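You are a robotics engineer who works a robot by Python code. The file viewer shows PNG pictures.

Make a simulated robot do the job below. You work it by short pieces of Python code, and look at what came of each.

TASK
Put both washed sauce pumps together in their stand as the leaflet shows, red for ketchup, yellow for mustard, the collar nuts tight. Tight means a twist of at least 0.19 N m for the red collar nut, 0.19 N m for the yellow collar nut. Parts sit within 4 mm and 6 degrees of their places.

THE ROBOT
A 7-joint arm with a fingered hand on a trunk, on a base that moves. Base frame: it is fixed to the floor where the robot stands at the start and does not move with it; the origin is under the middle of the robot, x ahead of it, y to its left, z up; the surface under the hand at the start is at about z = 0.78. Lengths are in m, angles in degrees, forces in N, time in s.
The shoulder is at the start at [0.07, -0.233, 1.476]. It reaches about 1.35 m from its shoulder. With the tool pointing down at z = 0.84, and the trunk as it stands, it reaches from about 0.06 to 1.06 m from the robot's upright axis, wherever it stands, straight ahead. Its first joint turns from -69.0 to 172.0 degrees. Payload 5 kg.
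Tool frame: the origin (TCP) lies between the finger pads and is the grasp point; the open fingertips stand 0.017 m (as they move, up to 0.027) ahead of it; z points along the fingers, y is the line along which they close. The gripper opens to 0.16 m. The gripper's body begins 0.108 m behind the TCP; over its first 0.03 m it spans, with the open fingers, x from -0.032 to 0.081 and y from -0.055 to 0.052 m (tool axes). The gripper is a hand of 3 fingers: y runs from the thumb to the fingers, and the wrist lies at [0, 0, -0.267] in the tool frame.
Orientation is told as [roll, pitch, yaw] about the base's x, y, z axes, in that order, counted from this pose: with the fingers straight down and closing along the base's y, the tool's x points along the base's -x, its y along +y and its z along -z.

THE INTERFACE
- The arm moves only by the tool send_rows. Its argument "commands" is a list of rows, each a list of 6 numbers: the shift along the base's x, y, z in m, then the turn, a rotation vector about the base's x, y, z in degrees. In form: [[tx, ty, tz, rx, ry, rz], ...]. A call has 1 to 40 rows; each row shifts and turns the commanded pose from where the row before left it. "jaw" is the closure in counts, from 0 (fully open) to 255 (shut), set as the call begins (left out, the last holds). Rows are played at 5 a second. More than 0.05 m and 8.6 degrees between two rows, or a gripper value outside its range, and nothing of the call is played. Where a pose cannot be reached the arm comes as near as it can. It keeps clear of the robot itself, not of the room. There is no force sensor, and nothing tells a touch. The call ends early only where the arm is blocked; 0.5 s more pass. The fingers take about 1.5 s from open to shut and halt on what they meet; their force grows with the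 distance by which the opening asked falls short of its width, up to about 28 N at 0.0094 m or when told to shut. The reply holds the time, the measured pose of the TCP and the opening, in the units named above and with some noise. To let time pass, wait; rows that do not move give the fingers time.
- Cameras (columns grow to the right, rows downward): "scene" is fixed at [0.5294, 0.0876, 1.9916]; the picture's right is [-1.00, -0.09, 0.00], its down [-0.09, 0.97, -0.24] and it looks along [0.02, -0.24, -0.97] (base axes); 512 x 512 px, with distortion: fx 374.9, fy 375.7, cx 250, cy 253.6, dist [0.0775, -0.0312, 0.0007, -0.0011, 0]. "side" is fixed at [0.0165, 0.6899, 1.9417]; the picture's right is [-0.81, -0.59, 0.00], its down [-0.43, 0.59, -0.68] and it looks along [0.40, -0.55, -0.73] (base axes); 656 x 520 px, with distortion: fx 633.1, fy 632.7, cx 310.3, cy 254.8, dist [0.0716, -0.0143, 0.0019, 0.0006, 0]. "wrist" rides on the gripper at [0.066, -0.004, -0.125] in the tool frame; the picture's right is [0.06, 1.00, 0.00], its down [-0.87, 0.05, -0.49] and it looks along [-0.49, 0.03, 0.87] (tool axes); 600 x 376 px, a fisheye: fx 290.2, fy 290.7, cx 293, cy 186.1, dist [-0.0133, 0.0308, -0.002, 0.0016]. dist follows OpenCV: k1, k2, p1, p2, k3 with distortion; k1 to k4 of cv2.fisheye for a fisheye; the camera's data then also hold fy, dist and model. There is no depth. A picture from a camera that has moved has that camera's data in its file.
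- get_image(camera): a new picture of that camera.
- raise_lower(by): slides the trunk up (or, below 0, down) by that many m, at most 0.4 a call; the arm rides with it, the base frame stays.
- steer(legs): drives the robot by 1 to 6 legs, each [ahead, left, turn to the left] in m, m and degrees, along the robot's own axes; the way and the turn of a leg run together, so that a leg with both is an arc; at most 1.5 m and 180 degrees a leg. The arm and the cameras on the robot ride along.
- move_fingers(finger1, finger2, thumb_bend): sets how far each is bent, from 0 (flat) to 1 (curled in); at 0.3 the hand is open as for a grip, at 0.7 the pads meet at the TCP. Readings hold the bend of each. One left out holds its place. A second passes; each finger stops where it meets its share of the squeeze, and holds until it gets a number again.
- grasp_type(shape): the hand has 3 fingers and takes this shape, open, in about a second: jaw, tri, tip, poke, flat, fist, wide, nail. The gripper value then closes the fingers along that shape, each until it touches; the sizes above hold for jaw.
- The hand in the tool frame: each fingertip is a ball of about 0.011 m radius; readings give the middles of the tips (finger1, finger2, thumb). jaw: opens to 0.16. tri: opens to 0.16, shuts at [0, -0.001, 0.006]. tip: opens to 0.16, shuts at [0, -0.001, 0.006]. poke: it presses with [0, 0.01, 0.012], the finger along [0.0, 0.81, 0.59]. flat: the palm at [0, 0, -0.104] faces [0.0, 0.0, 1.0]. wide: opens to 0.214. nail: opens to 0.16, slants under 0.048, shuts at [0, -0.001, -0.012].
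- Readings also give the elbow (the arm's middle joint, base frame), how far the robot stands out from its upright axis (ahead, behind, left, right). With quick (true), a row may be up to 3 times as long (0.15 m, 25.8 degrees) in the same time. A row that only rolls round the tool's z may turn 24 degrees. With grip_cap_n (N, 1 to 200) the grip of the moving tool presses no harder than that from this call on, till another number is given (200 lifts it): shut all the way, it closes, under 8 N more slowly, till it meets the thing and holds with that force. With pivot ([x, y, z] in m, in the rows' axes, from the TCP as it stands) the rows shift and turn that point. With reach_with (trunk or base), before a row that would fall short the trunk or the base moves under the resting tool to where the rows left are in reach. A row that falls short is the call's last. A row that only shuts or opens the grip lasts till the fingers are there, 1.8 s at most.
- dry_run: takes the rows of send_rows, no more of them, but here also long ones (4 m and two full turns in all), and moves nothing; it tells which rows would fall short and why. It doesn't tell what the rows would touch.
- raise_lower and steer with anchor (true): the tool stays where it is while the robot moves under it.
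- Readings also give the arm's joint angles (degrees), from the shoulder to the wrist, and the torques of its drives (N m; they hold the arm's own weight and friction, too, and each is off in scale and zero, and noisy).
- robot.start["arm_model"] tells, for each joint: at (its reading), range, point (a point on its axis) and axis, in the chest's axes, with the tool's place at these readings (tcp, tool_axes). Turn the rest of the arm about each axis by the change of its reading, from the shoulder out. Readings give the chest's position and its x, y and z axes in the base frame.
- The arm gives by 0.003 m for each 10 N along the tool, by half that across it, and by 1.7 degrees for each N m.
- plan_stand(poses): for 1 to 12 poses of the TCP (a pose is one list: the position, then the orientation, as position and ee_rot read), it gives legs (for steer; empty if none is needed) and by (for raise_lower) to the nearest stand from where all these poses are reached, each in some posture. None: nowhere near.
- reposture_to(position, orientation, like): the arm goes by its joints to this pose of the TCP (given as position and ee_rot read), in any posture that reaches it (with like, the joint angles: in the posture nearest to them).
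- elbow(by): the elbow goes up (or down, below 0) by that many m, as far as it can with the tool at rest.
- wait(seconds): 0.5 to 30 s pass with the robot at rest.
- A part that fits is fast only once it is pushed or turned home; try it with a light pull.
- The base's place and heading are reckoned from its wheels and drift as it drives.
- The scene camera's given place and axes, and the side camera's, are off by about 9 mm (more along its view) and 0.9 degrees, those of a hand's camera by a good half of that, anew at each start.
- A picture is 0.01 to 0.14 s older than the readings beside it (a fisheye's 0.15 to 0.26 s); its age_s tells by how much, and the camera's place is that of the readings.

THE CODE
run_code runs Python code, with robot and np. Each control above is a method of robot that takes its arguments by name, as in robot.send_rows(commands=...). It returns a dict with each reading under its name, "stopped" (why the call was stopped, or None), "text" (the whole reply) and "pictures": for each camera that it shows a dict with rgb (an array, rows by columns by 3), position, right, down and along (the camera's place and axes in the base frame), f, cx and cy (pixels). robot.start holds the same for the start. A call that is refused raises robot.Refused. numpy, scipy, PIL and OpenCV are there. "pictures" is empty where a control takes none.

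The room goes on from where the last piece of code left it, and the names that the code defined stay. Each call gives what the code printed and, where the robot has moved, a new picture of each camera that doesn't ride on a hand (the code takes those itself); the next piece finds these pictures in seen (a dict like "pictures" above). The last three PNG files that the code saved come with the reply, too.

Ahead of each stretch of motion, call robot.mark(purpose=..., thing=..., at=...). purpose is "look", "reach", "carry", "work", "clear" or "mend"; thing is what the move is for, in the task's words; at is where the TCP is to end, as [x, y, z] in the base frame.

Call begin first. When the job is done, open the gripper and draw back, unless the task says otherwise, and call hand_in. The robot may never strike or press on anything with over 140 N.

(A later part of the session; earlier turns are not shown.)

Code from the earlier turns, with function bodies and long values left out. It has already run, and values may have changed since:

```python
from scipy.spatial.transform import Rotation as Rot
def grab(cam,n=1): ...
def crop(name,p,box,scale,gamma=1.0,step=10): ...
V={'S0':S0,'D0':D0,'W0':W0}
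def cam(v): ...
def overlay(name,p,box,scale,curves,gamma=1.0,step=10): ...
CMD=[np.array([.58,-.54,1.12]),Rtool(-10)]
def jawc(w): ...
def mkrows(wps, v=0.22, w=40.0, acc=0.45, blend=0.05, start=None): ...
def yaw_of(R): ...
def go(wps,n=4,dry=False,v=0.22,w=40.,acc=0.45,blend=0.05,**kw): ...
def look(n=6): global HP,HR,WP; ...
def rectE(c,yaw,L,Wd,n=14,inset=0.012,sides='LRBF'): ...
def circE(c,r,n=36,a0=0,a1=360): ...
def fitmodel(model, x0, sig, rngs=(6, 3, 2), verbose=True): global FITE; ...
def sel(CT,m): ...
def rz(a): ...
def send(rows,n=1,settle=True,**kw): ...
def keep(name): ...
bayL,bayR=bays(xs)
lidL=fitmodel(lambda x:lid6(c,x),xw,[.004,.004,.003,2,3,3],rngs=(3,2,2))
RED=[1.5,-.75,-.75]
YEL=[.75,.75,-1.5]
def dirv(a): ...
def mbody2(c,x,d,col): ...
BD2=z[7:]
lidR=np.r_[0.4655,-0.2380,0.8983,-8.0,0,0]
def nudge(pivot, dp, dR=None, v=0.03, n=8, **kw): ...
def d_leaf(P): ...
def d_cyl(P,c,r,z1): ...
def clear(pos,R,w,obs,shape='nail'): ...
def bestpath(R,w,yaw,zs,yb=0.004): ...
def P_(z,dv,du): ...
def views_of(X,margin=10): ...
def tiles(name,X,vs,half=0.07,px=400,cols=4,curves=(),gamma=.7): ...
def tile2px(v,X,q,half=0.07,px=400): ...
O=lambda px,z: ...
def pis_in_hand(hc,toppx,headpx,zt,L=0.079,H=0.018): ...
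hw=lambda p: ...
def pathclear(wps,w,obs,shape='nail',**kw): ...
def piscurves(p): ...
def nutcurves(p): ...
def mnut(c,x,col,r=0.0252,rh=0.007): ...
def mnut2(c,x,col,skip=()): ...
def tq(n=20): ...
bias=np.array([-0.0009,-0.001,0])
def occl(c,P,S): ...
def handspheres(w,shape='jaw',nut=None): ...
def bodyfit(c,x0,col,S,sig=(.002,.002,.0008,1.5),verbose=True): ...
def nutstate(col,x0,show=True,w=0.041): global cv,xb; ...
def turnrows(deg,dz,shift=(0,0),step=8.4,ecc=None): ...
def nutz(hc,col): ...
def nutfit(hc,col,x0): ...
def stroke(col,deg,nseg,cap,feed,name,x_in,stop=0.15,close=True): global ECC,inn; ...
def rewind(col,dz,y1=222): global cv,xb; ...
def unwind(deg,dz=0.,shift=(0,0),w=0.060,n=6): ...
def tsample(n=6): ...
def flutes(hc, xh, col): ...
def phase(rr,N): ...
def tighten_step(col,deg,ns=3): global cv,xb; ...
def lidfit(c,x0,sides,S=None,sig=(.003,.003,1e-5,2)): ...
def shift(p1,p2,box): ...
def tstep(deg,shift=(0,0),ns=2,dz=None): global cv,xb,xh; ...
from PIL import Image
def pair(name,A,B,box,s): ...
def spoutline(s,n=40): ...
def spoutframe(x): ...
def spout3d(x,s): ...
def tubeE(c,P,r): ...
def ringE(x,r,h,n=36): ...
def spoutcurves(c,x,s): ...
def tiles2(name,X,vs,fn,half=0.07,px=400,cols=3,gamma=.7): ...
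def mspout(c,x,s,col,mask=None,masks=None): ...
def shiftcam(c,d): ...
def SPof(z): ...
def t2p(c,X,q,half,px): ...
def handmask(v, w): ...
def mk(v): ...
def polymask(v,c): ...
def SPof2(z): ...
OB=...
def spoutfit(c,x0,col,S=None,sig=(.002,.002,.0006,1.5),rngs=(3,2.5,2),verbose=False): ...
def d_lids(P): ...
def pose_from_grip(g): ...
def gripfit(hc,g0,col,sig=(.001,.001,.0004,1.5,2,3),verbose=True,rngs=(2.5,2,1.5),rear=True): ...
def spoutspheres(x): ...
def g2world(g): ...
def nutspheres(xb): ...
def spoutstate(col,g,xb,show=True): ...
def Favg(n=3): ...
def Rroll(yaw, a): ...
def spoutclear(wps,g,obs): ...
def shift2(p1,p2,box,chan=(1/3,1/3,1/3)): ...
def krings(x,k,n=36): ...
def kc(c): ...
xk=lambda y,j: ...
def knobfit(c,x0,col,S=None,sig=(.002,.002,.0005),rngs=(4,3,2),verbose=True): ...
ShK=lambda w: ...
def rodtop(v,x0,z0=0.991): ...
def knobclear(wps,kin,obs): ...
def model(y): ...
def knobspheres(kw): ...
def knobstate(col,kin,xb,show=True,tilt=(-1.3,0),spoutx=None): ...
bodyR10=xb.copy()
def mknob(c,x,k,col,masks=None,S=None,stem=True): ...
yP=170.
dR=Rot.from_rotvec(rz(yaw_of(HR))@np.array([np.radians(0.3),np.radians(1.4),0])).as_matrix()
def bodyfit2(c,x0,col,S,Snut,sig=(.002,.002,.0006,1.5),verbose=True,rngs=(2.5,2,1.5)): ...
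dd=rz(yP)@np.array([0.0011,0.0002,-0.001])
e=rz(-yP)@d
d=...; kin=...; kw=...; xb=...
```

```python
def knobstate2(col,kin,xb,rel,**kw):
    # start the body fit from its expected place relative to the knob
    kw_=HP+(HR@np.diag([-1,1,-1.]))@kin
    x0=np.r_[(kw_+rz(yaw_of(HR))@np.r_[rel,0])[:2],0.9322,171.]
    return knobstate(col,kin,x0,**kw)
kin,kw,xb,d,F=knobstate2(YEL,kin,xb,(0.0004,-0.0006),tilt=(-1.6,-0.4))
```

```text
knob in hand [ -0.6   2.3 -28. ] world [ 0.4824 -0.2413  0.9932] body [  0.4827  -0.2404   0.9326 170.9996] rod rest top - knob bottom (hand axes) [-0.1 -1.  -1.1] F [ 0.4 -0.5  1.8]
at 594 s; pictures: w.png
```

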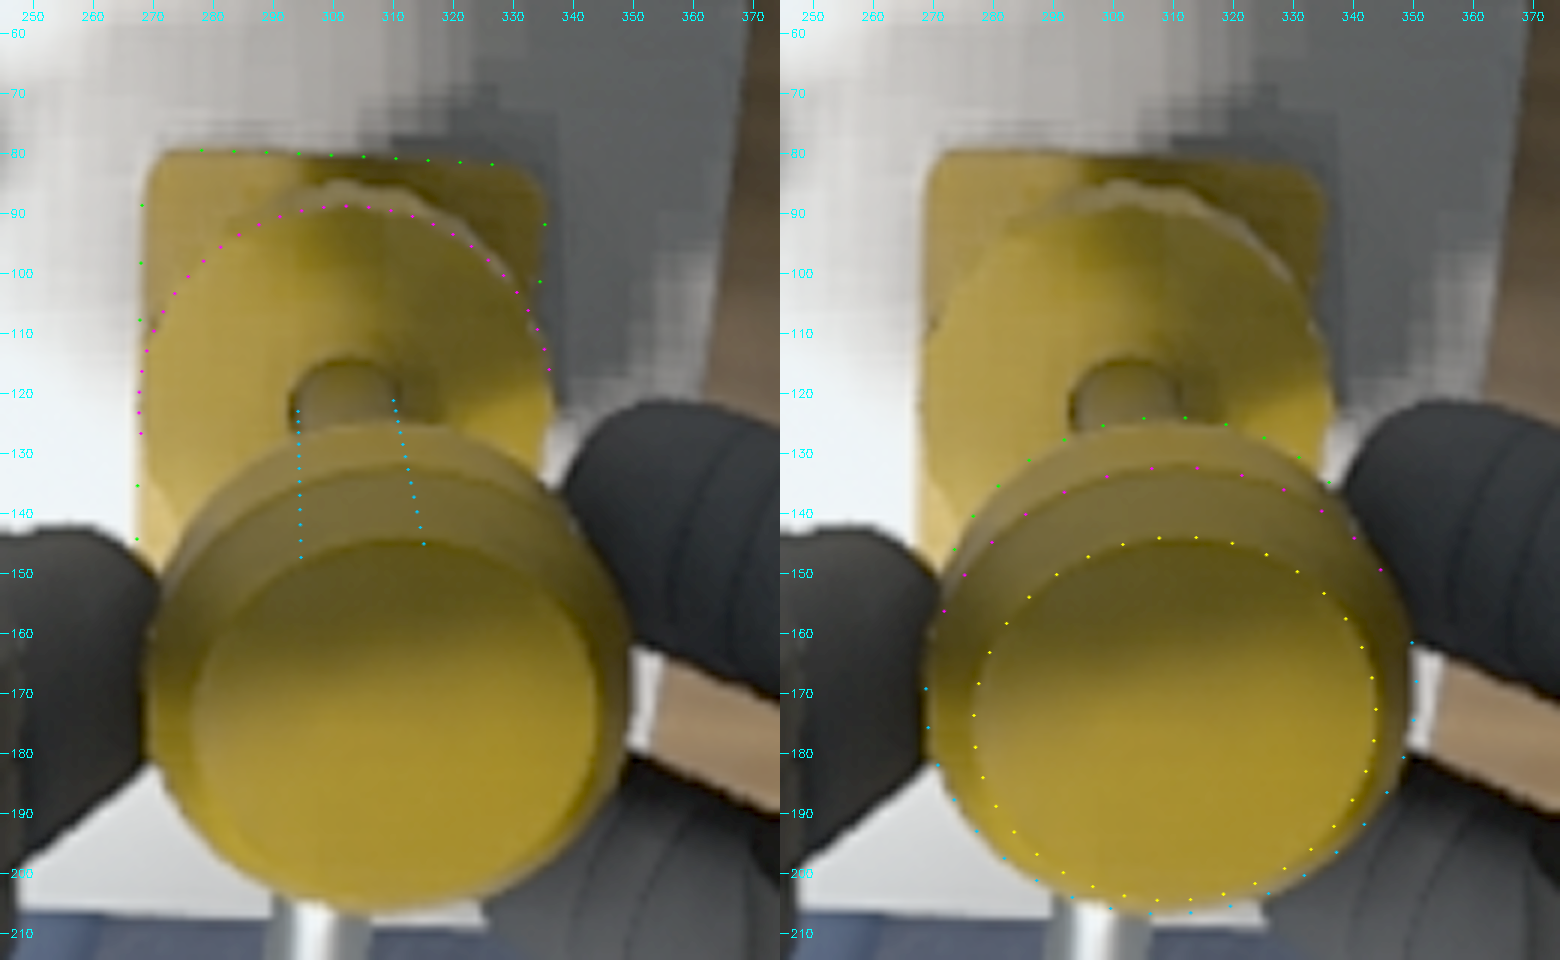

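```python
dd=rz(yP)@np.array([0,-0.0005,-0.001])
r=send([np.r_[dd,0,0,0],[0,0,-0.002,0,0,0],[0,0,-0.004,0,0,0],[0,0,-0.004,0,0,0],[0,0,-0.003,0,0,0]],6)
keep('W162');kin,kw,xb,d,F=knobstate2(YEL,kin,xb,(0.0002,0),tilt=(-1.6,-0.4))
if F[2]<8 and d[2]>0.010:
    robot.mark(purpose="work",thing="yellow knob",at=[float(a) for a in HP-[0,0,0.003]])
    dz=0.0142-d[2]+0.0085
    r=send([[0,0,-dz/4,0,0,0]]*4,6)
    keep('W163');kin,kw,xb,d,F=knobstate2(YEL,kin+[0,0,0.001],xb,(0.0004,0.0002),tilt=(-1.6,-0.4))
```

```text
t 596.2 hand [ 0.4831 -0.2384  1.0072] [  0.42   1.51 169.48] | hand-cmd [ 0.3 -1.4 -7.1] rep-cmd [-0.6 -1.6 -6.5] [0.4, 1.3, 169.5] grip 0.0278
   q [104.2, 68.3, -122.5, 129.2, -71.6, -9.5, -116.7] tq [28.37, -7.33, 13.3, -0.67, -0.1, 0.03, -0.24] elbow wall 0.223 
   knob in hand [ -0.6   2.3 -27.9] world [ 0.4839 -0.2411  0.9794] body [  0.4848  -0.2401   0.9325 170.541 ] rod rest top - knob bottom (hand axes) [-0.7 -1.1 12.6] F [ 0.  -0.2  2.8]
t 597.8 hand [ 0.4835 -0.2383  1.0028] [  0.38   1.49 169.54] | hand-cmd [ 0.8 -1.3 -1.5] rep-cmd [ 0.  -1.4  0.9] [0.5, 1.4, 169.5] grip 0.0283
   q [103.6, 68.0, -122.4, 128.7, -71.3, -9.9, -116.9] tq [22.97, -7.28, 9.19, -1.49, 0.31, 0.2, -0.29] elbow wall 0.222 
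   knob in hand [ -0.9   2.  -26.8] world [ 0.4847 -0.2407  0.976 ] body [  0.4843  -0.2407   0.9321 170.955 ] rod rest top - knob bottom (hand axes) [ 0.3  0.1 15.5] F [-0.5 -1.2 15.4]
at 598 s; pictures: scene, side, w.png
```

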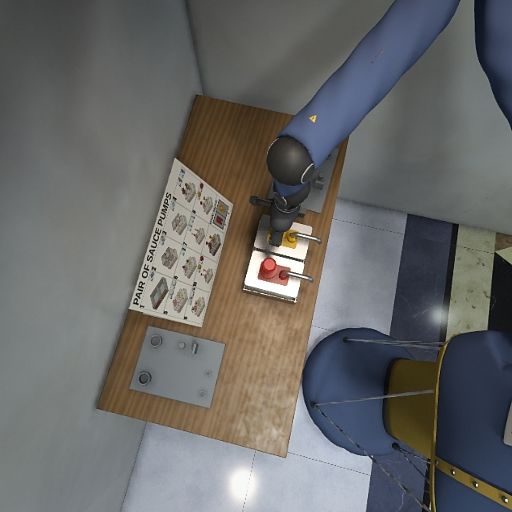

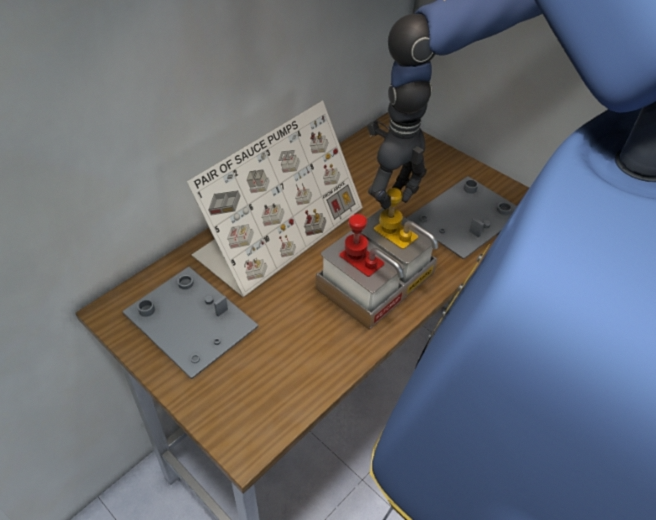

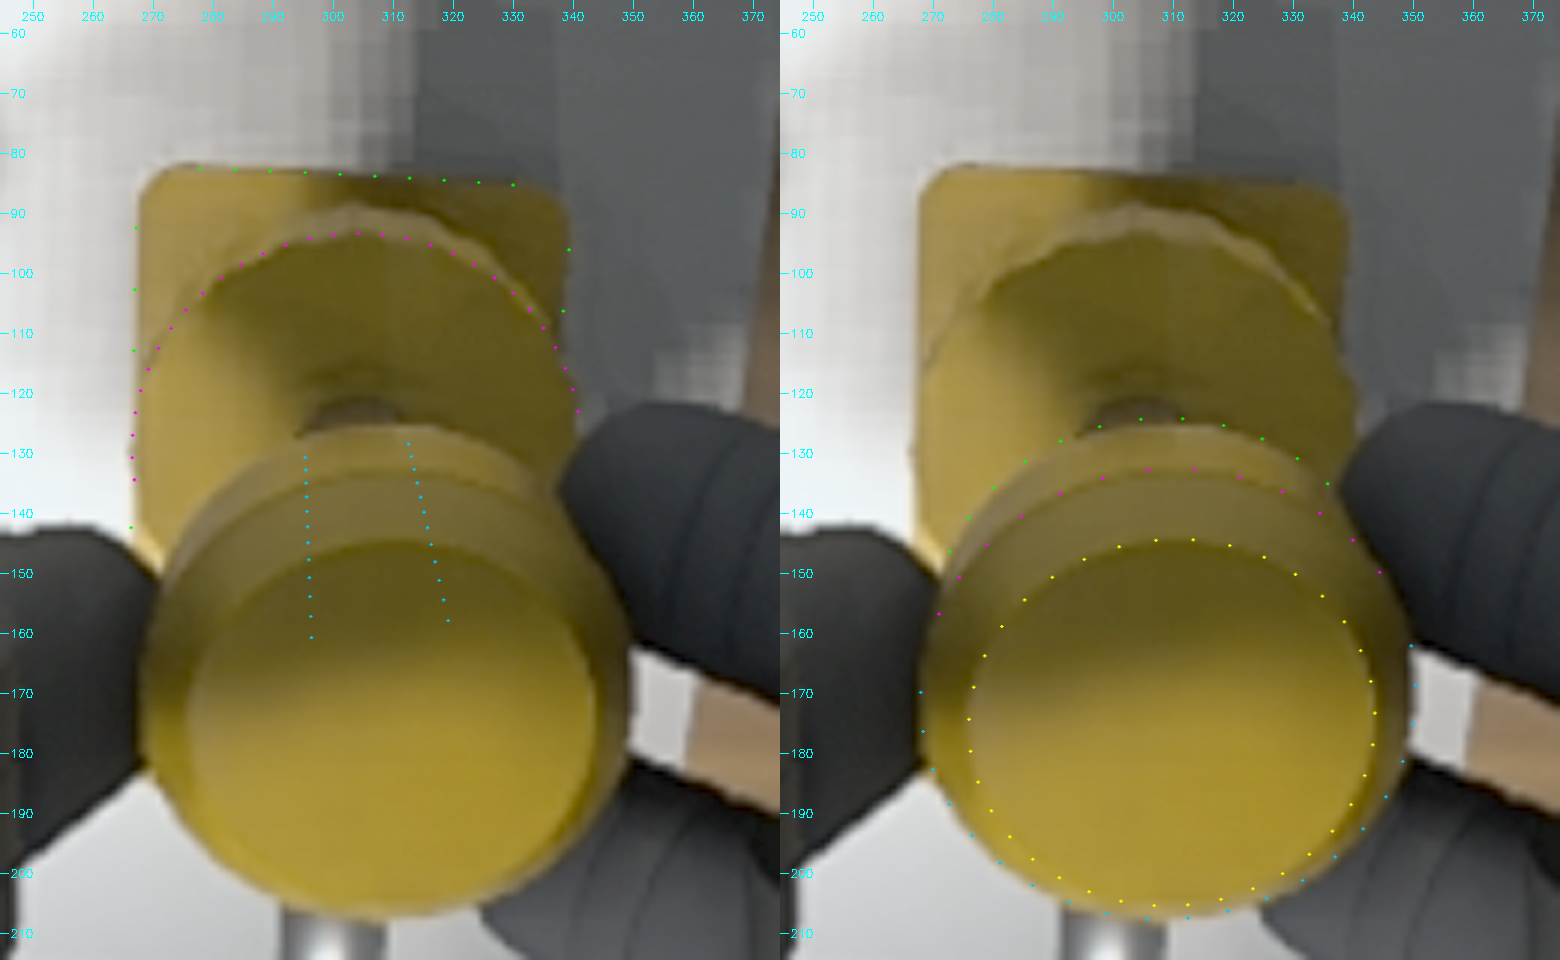

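```python
r=send([[0,0,-0.001,0,0,0]]*2,4)
kin,kw,xb,d,F=knobstate2(YEL,kin,xb,(0.0004,0.0002),tilt=(-1.6,-0.4),show=False);keep('W164')
Db=grab('side',6)
r=send([[0,0,a,0,0,0] for a in (0.003,0.005,0.006,0.006,0.005,0.004,0.002)],6)
keep('W165');kin,kw,xb,d,F=knobstate2(YEL,kin,xb,(0.0002,0),tilt=(-1.6,-0.4))
Da=grab('side',6)
print('front',shift2(Db,Da,(395,241,410,252),YEL),'rear',shift2(Db,Da,(370,222,382,236),YEL),'spout tip',shift2(Db,Da,(429,232,442,252)))
pair('a.png',Db,Da,(355,170,455,270),7)
```

```text
t 598.9 hand [ 0.484  -0.238   1.0022] [  0.4    1.55 169.55] | hand-cmd [ 1.2 -1.1 -0. ] rep-cmd [ 0.4 -0.2  1.5] [0.5, 1.4, 169.6] grip 0.0296
   q [103.5, 68.0, -122.4, 128.6, -71.2, -10.0, -117.0] tq [21.65, -6.89, 7.83, -1.82, 0.42, -0.21, -0.18] elbow wall 0.224 
   knob in hand [ -0.9   2.4 -26.2] world [ 0.4851 -0.2408  0.976 ] body [  0.4844  -0.2408   0.9324 171.0231] rod rest top - knob bottom (hand axes) [ 0.7  0.  15.9] F [-1.9 -0.6 19.9]
t 601.5 hand [ 0.4833 -0.2374  1.0253] [  0.33   1.43 169.43] | hand-cmd [ 0.5 -0.4 -7.9] rep-cmd [-1.5 -1.6 -5.8] [0.4, 1.3, 169.5] grip 0.0289
   q [106.3, 68.6, -122.0, 130.1, -73.3, -7.8, -115.9] tq [31.25, -9.26, 15.99, -1.55, -0.01, -0.07, -0.27] elbow wall 0.221 
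   knob in hand [ -0.8   2.6 -27.5] world [ 0.4842 -0.2404  0.9978] body [  0.4851  -0.2391   0.9329 170.8293] rod rest top - knob bottom (hand axes) [-0.7 -1.5 -5.4] F [-0.4 -0.2 -3.1]
front [-0.23 -0.15] rear [-0.15 -0.51] spout tip [-0.1   0.25]
at 601 s; pictures: scene, side, w.png, a.png
```

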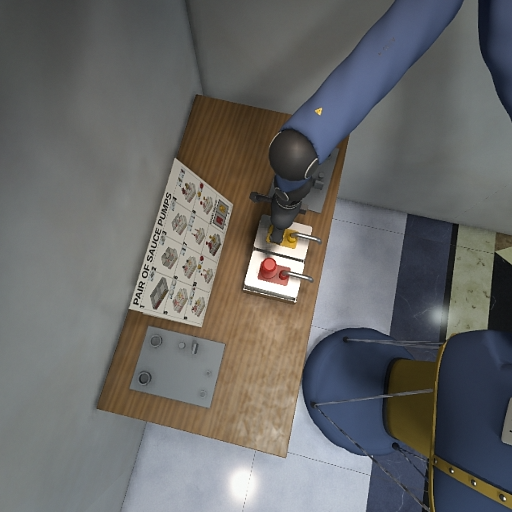

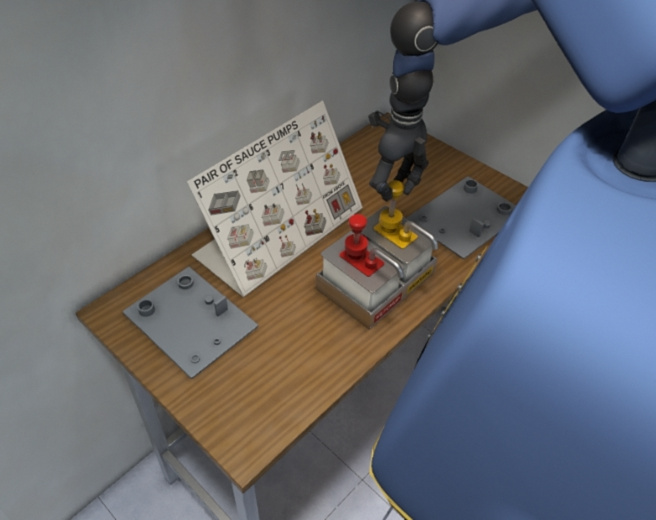

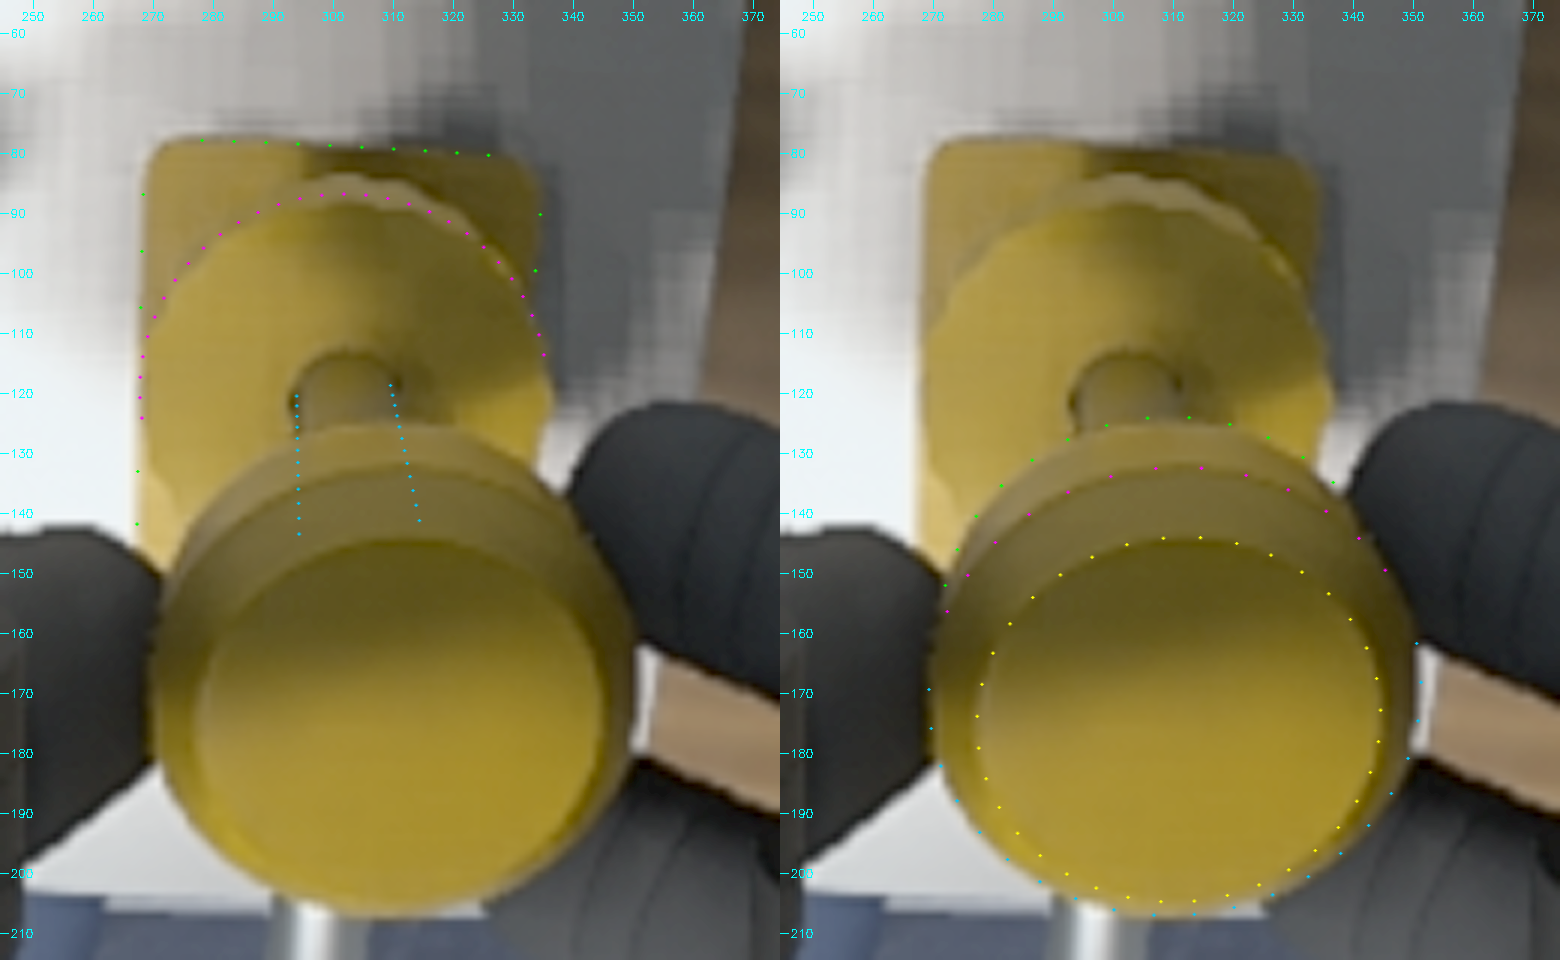

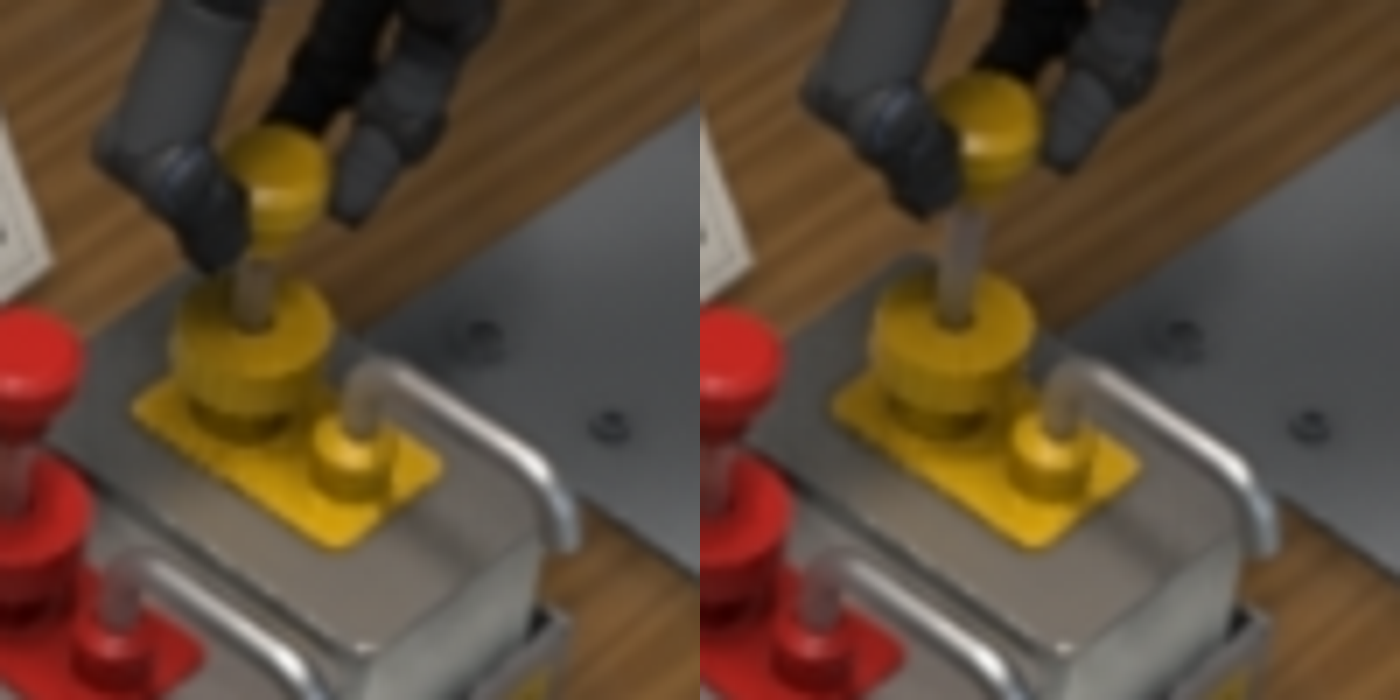

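```python
r=send([[0,0,-0.002,0,0,0],[0,0.0003,-0.005,0,0,0],[0,0,-0.006,0,0,0],[0,0,-0.005,0,0,0],[0,0,-0.003,0,0,0],[0,0,-0.0018,0,0,0]],6)
keep('W166');kin,kw,xb,d,F=knobstate2(YEL,kin,xb,(-0.0004,-0.0008),tilt=(-1.6,-0.4))
Dc=grab('side',6)
print('front',shift2(Db,Dc,(395,241,410,252),YEL),'rear',shift2(Db,Dc,(370,222,382,236),YEL),'spout tip',shift2(Db,Dc,(429,232,442,252)),'knob',shift2(Db,Dc,(388,185,402,196),YEL))
```

```text
t 603.6 hand [ 0.4839 -0.2378  1.0026] [  0.29   1.47 169.4 ] | hand-cmd [ 1.1 -1.1 -7.9] rep-cmd [-0.6 -0.7 -5.5] [0.5, 1.3, 169.5] grip 0.0289
   q [103.6, 68.1, -122.7, 128.9, -71.1, -10.0, -116.9] tq [28.16, -6.87, 13.65, 0.03, -0.03, 0.18, -0.37] elbow wall 0.222 
   knob in hand [ -0.9   2.6 -27.2] world [ 0.4849 -0.2408  0.9754] body [  0.4859  -0.2397   0.9322 170.6576] rod rest top - knob bottom (hand axes) [-0.8 -1.2 16.2] F [ 0.4 -0.8  2.3]
front [-0.27 -0.03] rear [-0.31 -0.19] spout tip [-0.43 -0.01] knob [ 0.42 -0.07]
at 604 s; pictures: scene, side, w.png
```

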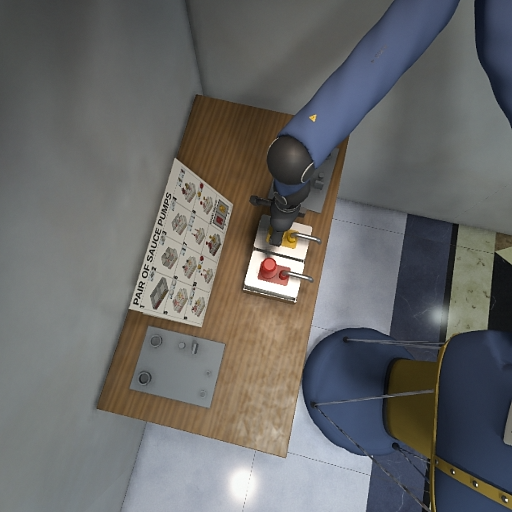

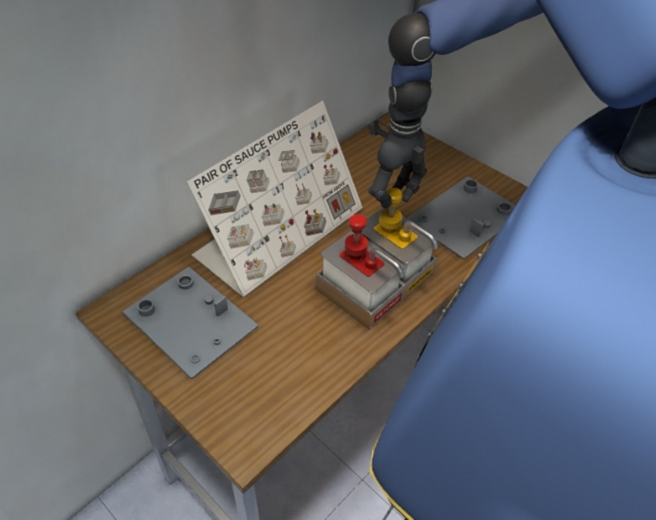

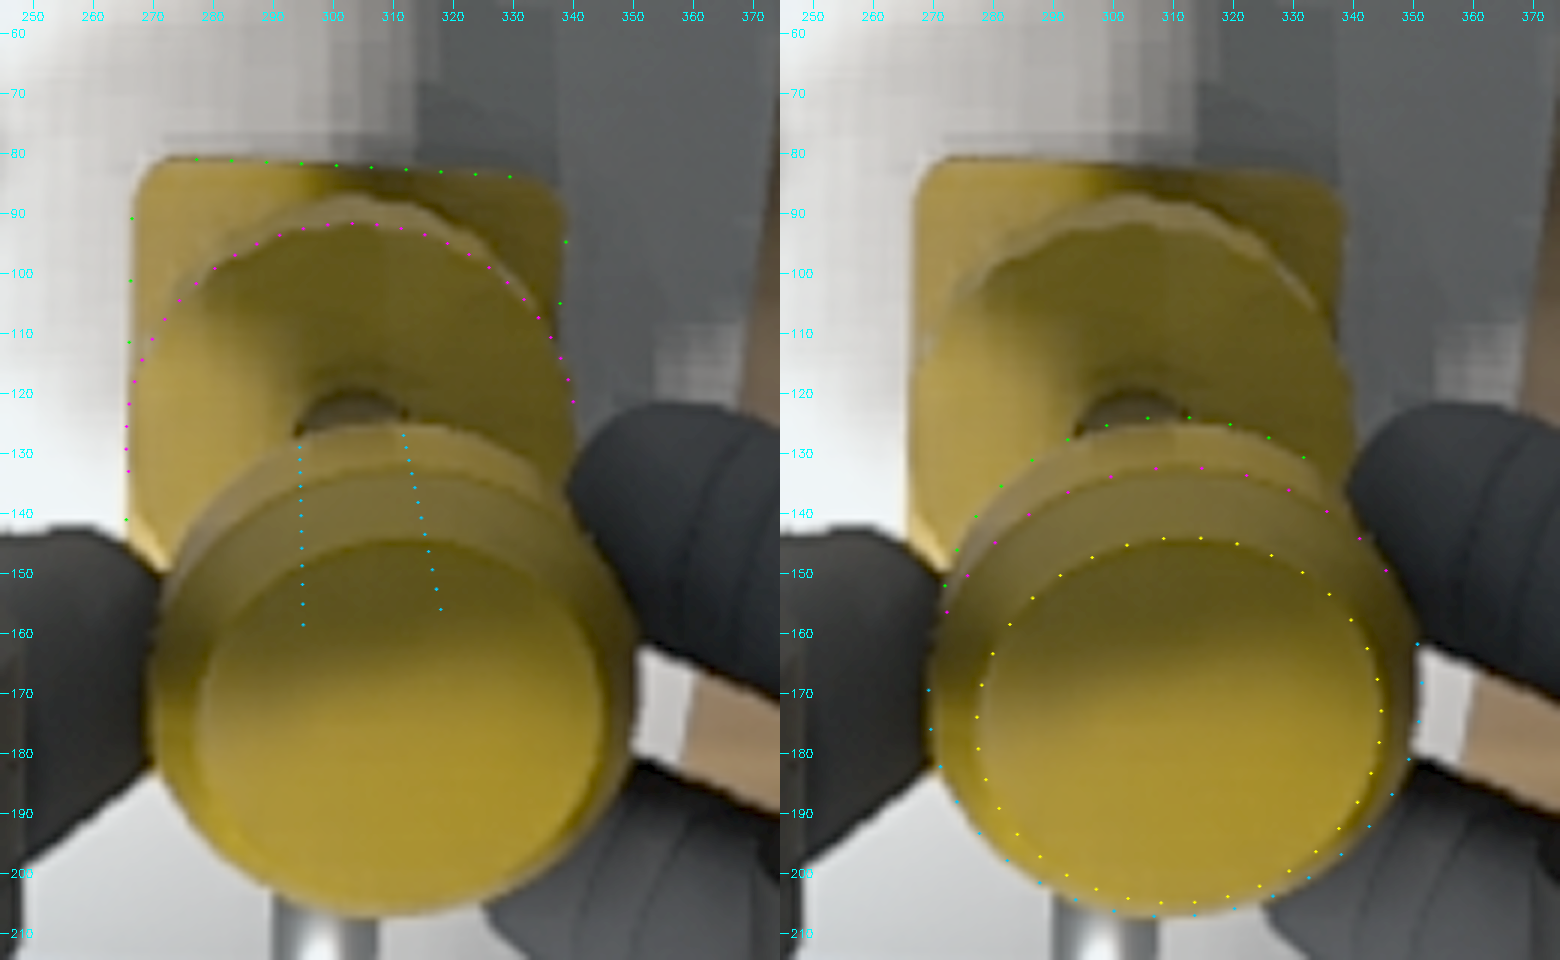

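```python
OFF=np.array([0.0005,-0.001,-0.0072]);p0=CMD[0]+OFF
end=np.array([0.44,-0.36,1.16])
wp1=[(p0+[0,0,0.02],CMD[1],0.08),(p0+[0,-0.002,0.075],170.)]
robot.mark(purpose="clear",thing="yellow knob",at=[float(a) for a in end])
rows=np.vstack([np.zeros((2,6)),mkrows([(np.array(x[0])-OFF,)+tuple(x[1:]) for x in wp1])])
r=send(rows,4,settle=False,jaw=jawc(0.056))
keep('W167')
r=go([(end,170.)],8,jaw=0)
keep('W168')
Df=grab('side',8);Sf=grab('scene',8)
A=crop(None,cam(Df),(305,175,455,335),6,0.8,20);B=crop(None,cam(Sf),(232,205,332,312),9,0.9,20)
h=min(A.shape[0],B.shape[0]);Image.fromarray(np.hstack([A[:h],B[:h]])).save('a.png')
Image.fromarray(np.vstack([V['W167']['rgb'],V['W168']['rgb']])).resize((1080,1354),Image.BICUBIC).save('w.png')
```

```text
t 606.2 hand [ 0.4828 -0.2392  1.0793] [ -0.12   0.06 169.54] | hand-cmd [ 0.1 -0.5 -6.1] rep-cmd [-0.3 -1.5 -4.8] [0.0, -0.1, 169.4] grip 0.0544
   q [111.1, 69.4, -119.7, 131.0, -78.0, -1.2, -115.3] tq [26.86, -12.32, 14.22, -2.7, -0.17, 0.21, -0.29] elbow wall 0.217 
6 rows would fall short: row 5, 6 (row 5: joint 3, 5 at its end (1 is at the shoulder); short by 0.005 m and 0.0 degrees; another posture of the arm reaches the last pose; with reach_with the robot looks for a place from which the rows are in reach)
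fingertips at the last pose, as now bent (base frame): [[0.447, -0.4, 1.156], [0.418, -0.394, 1.156], [0.447, -0.321, 1.157]]
at 606 s; pictures: scene, side, a.png, w.png
```

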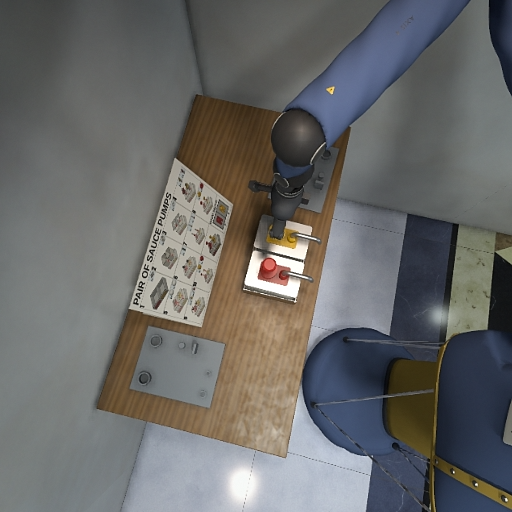

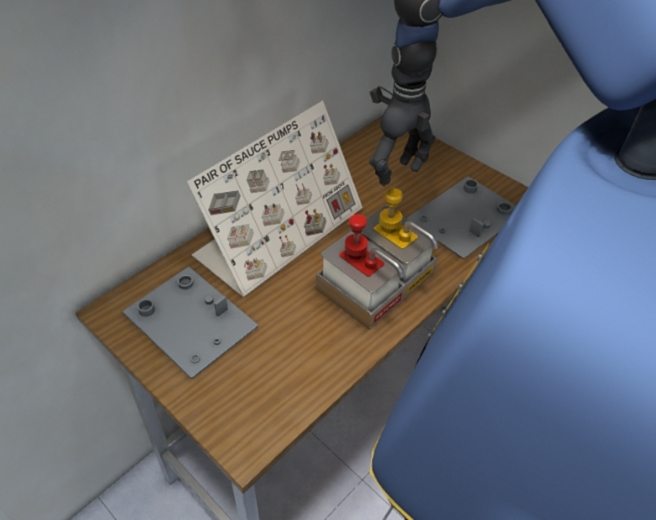

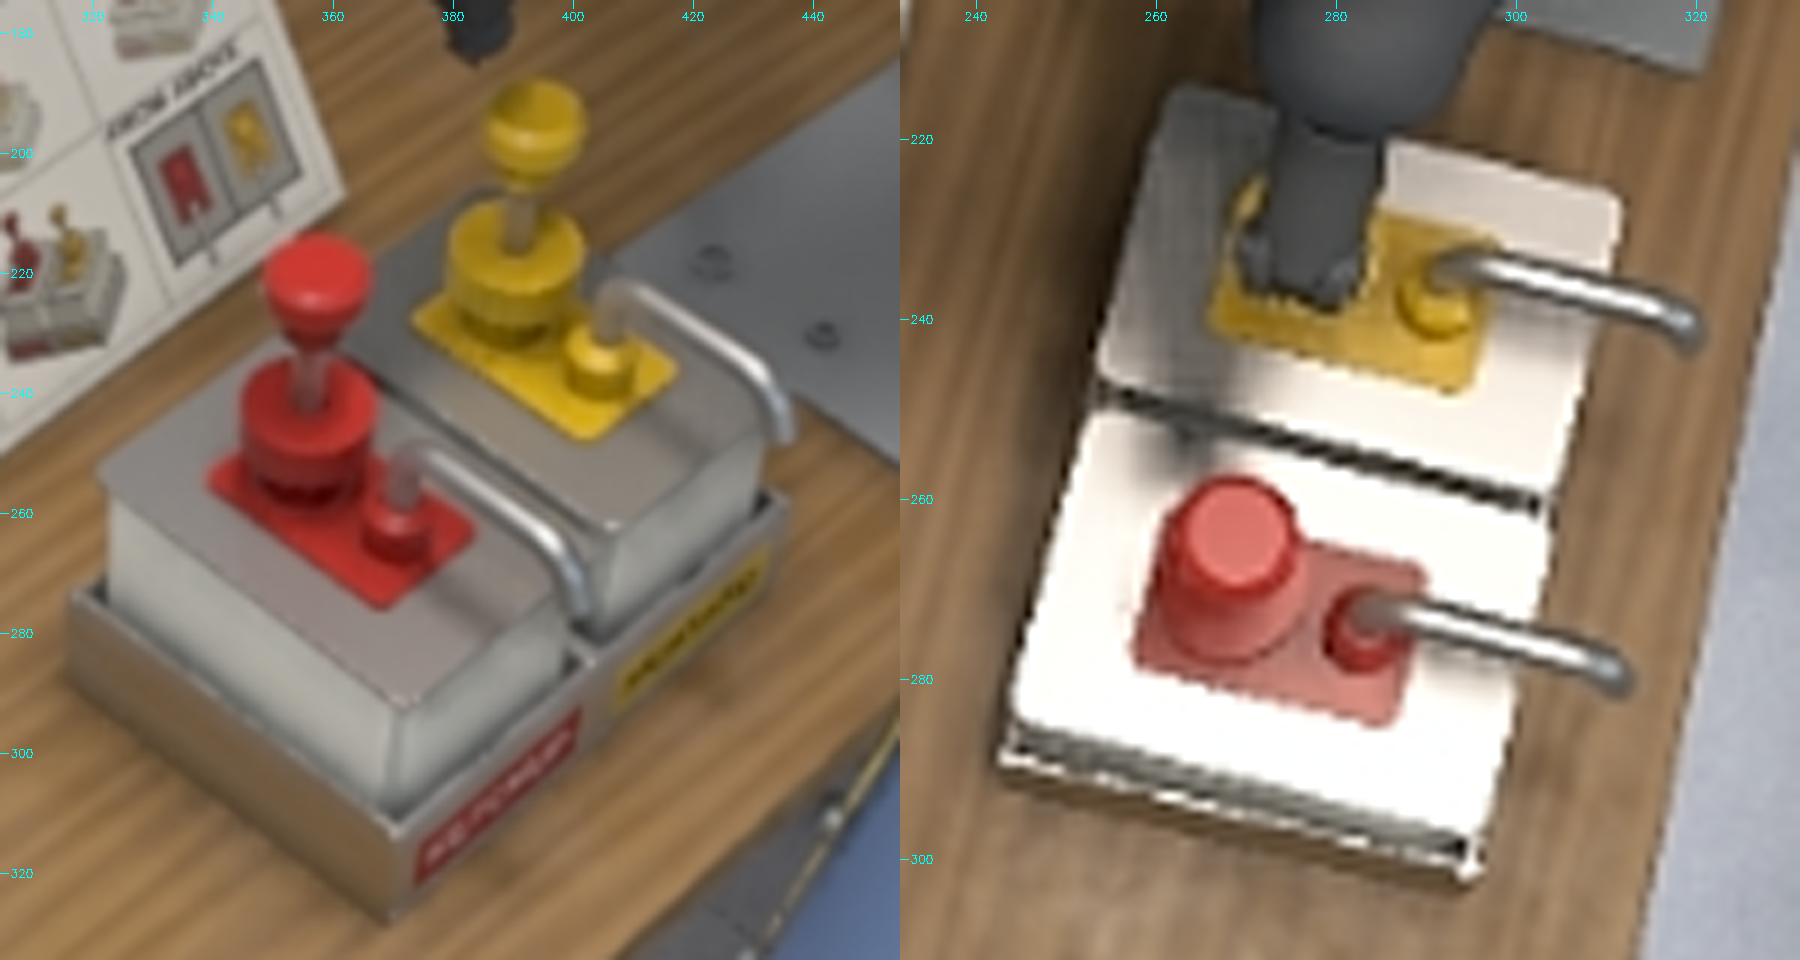

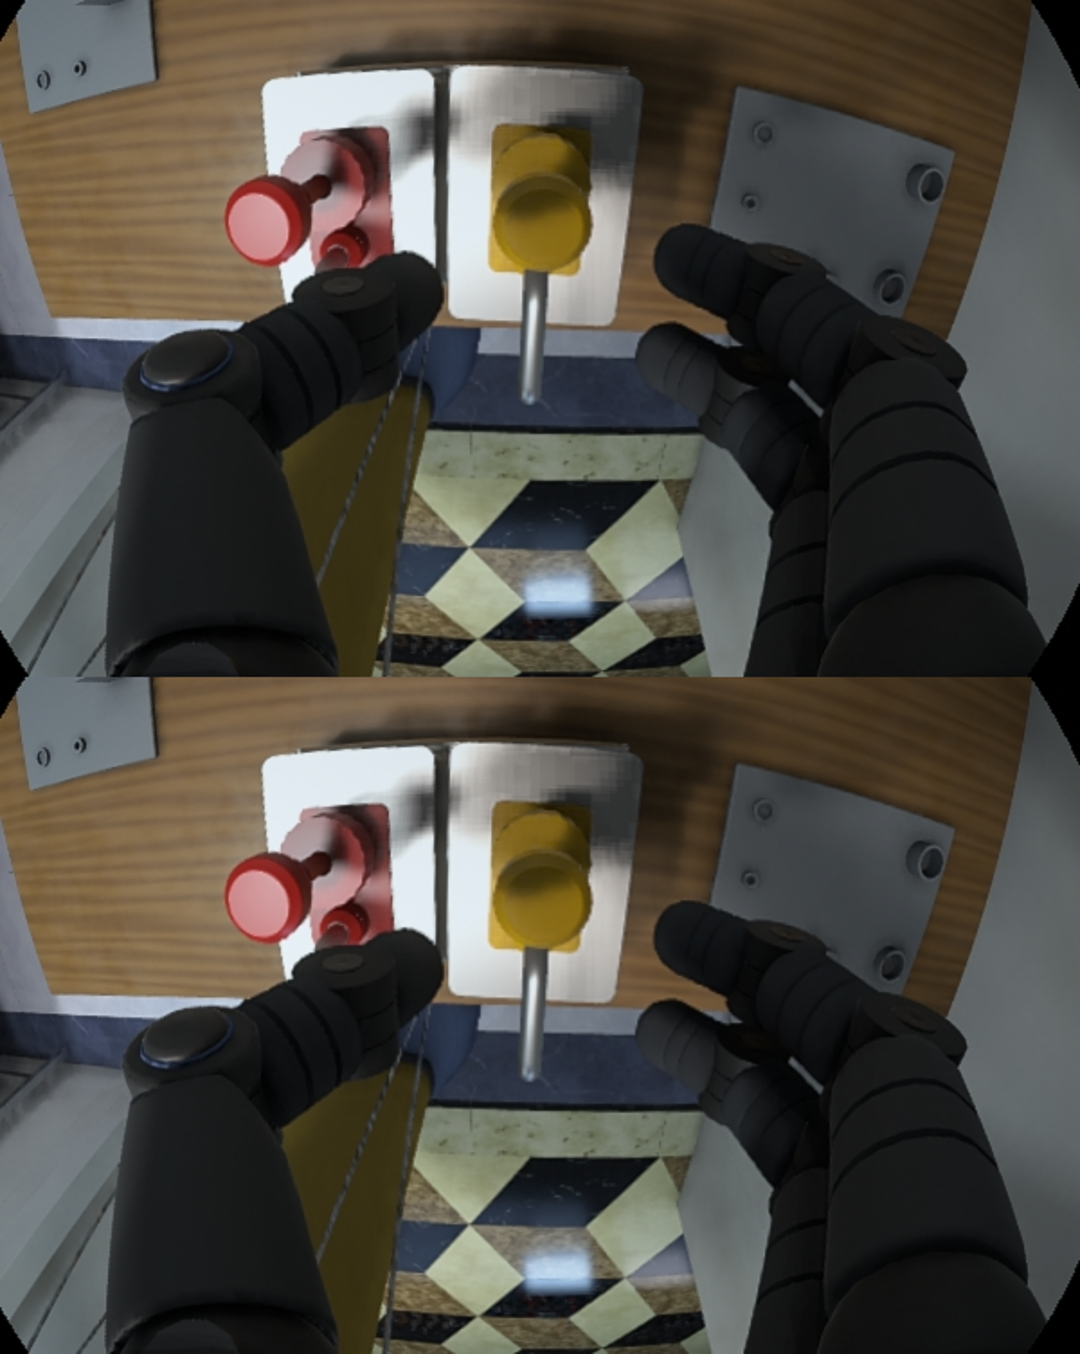

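```python
c=cam('W168');S=handspheres(0.056,'jaw');b_=rz(169.5)@bias
res={};cvs=[]
for nm,x0,col,bb in (('red',lidL,RED,bodyR10),('yellow',lidR,YEL,xb)):
    kw_=np.r_[bb[:2],0.9765];ol=np.r_[bb[:2],0.9015]+0.0458*dirv(171)
    rod=np.c_[np.linspace(np.r_[bb[:2],0.94],np.r_[bb[:2],0.985],8),np.full(8,0.008)]
    res[nm]=np.vstack([knobspheres(kw_),rod,spoutspheres(np.r_[ol,171.]),nutspheres(np.r_[bb[:2],0.932])])
So=np.vstack([S]+list(res.values()))
out={}
for nm,x0,col,bb in (('red',lidL,RED,bodyR10),('yellow',lidR,YEL,xb)):
    x0=np.r_[x0[:2]+b_[:2],-8.5]
    E=lambda x: rectE(np.r_[x[:2],0.8984],x[2],0.158,0.108,n=20)
    m=~occl(c,E(x0)[0],So)
    xl=fitmodel(lambda x:[(c,*sel(E(x),m),dict(pol=-1,minmag=3))],x0,[.003,.003,2],rngs=(4,3,2));cvs.append(E(xl)[0][m])
    x0=np.r_[bb[:2],0.932,171.];M=~occl(c,mbody2(c,x0,BD2,col)[0][1],So)
    def mb(x):
        k=mbody2(c,np.r_[x[:2],0.932,x[2]],BD2,col)[0];return [(k[0],k[1][M],k[2][:,M],k[3])]
    xf=fitmodel(mb,np.r_[bb[:2],171.],[.003,.003,2],rngs=(4,3,2));cvs.append(mb(xf)[0][1])
    out[nm]=(xl,xf)
    print(nm,'lid - bay (u,v) mm',(rz(8)@(np.r_[xl[:2],0]-b_-np.r_[(bayL if nm=='red' else bayR)[:2],0])*1000).round(1),'lid yaw',xl[2].round(1),'barrel - lid centre',(rz(-xl[2])@np.r_[xf[:2]-xl[:2],0]*1000).round(1),'body heading',xf[2].round(1))
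overlay('w.png',c,(120,20,380,240),5,cvs,0.8)
```

```text
fit [ 0.4808 -0.1217 -9.1661] n [46] med res 0.11 sd [0.0001 0.0001 0.137 ]
fit [  0.5002  -0.1245 171.2422] n [20] med res 0.08 sd [0.0001 0.0001 0.2851]
red lid - bay (u,v) mm [-1.   1.5  0. ] lid yaw -9.2 barrel - lid centre [19.6  0.4  0. ] body heading 171.2
fit [ 0.464  -0.2371 -9.6804] n [76] med res 0.30 sd [0.0001 0.0001 0.1353]
fit [  0.4834  -0.2395 170.6293] n [27] med res 0.10 sd [0.0001 0.0001 0.2131]
yellow lid - bay (u,v) mm [-1.8  0.8  0. ] lid yaw -9.7 barrel - lid centre [19.5  0.8  0. ] body heading 170.6
at 606 s; pictures: w.png
```

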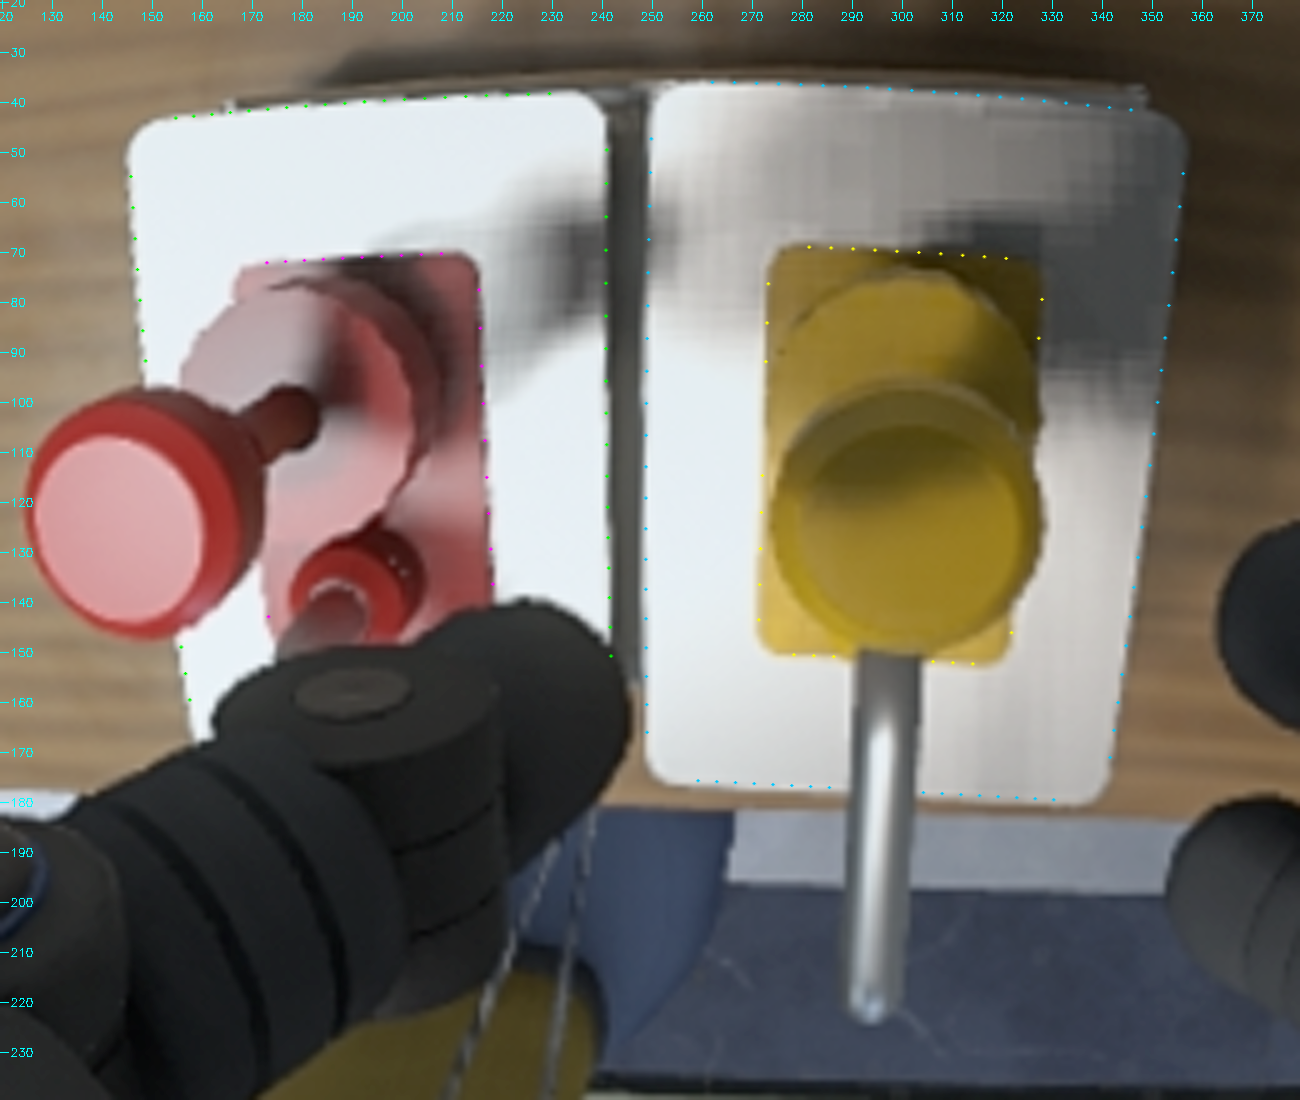

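```python
for end in ([0.50,-0.40,1.11],[0.53,-0.38,1.11],[0.55,-0.36,1.10]):
    rows=mkrows([(np.array(end)-OFF,170.)]);d_=robot.dry_run(commands=[[float(a) for a in x] for x in rows])
    print(end,d_['text'][:120])
    if 'would fall short' not in d_: break
else: raise SystemExit
OB['knobY']=lambda P:d_cyl(P,np.array([0.4835,-0.241]),0.019,1.011)
print(pathclear([(np.array(end),170.)],0.16,OB,'jaw'))
robot.mark(purpose="clear",thing="yellow knob",at=[float(a) for a in end])
r=go([(np.array(end),170.)],4,jaw=0)
Dg=grab('side',8);Sg=grab('scene',8)
print('unchanged since letting go:',shift2(Df,Dg,(345,210,372,235)),shift2(Df,Dg,(383,186,405,208),YEL),shift2(Df,Dg,(394,262,408,282)),shift2(Df,Dg,(429,232,442,252)))
print('stand since the start:',shift2(V['D1'],Dg,(314,268,335,295)),shift2(V['D1'],Dg,(360,305,395,332)),'leaflet',shift2(V['D0'],Dg,(190,170,240,230)))
A=crop(None,cam(Dg),(305,175,455,335),6,0.8,20);B=crop(None,cam(Sg),(232,205,332,312),9,0.9,20)
h=min(A.shape[0],B.shape[0]);Image.fromarray(np.hstack([A[:h],B[:h]])).save('a.png')
```

```text
[0.5, -0.4, 1.11] every row is in reach
fingertips at the last pose, as now bent (base frame): [[0.507, -0.44, 1.106], [0.477, -0.434, 1.1
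{'rodY': 86.5, 'nutY': 132.3, 'rodR': 72.4, 'leaf': 244.8, 'lids': 159.9, 'nutR': 121.9, 'spoutR': 118.9, 'spoutY': 134.9, 'wallR': 265.3, 'knobR': 51.3, 'cupY': 535.4, 'knobY': 64.6}
t 608.5 hand [ 0.499  -0.3994  1.1104] [ -0.08  -0.01 169.47] | hand-cmd [-0.5 -0.4 -6.8] rep-cmd [-0.6 -0.7 -6.5] [0.1, -0.1, 169.4] grip 0.1594
   q [120.6, 79.4, -124.1, 117.4, -84.2, 2.6, -138.3] tq [24.3, -21.17, 16.67, -3.08, -0.09, 0.02, -0.24] elbow wall 0.184 
unchanged since letting go: [-0.1  -0.02] [-0.12 -1.13] [-0. -0.] [-0.11 -0.09]
stand since the start: [ 0.05 -0.  ] [-0.03  0.03] leaflet [ 0. -0.]
at 608 s; pictures: scene, side, a.png
```

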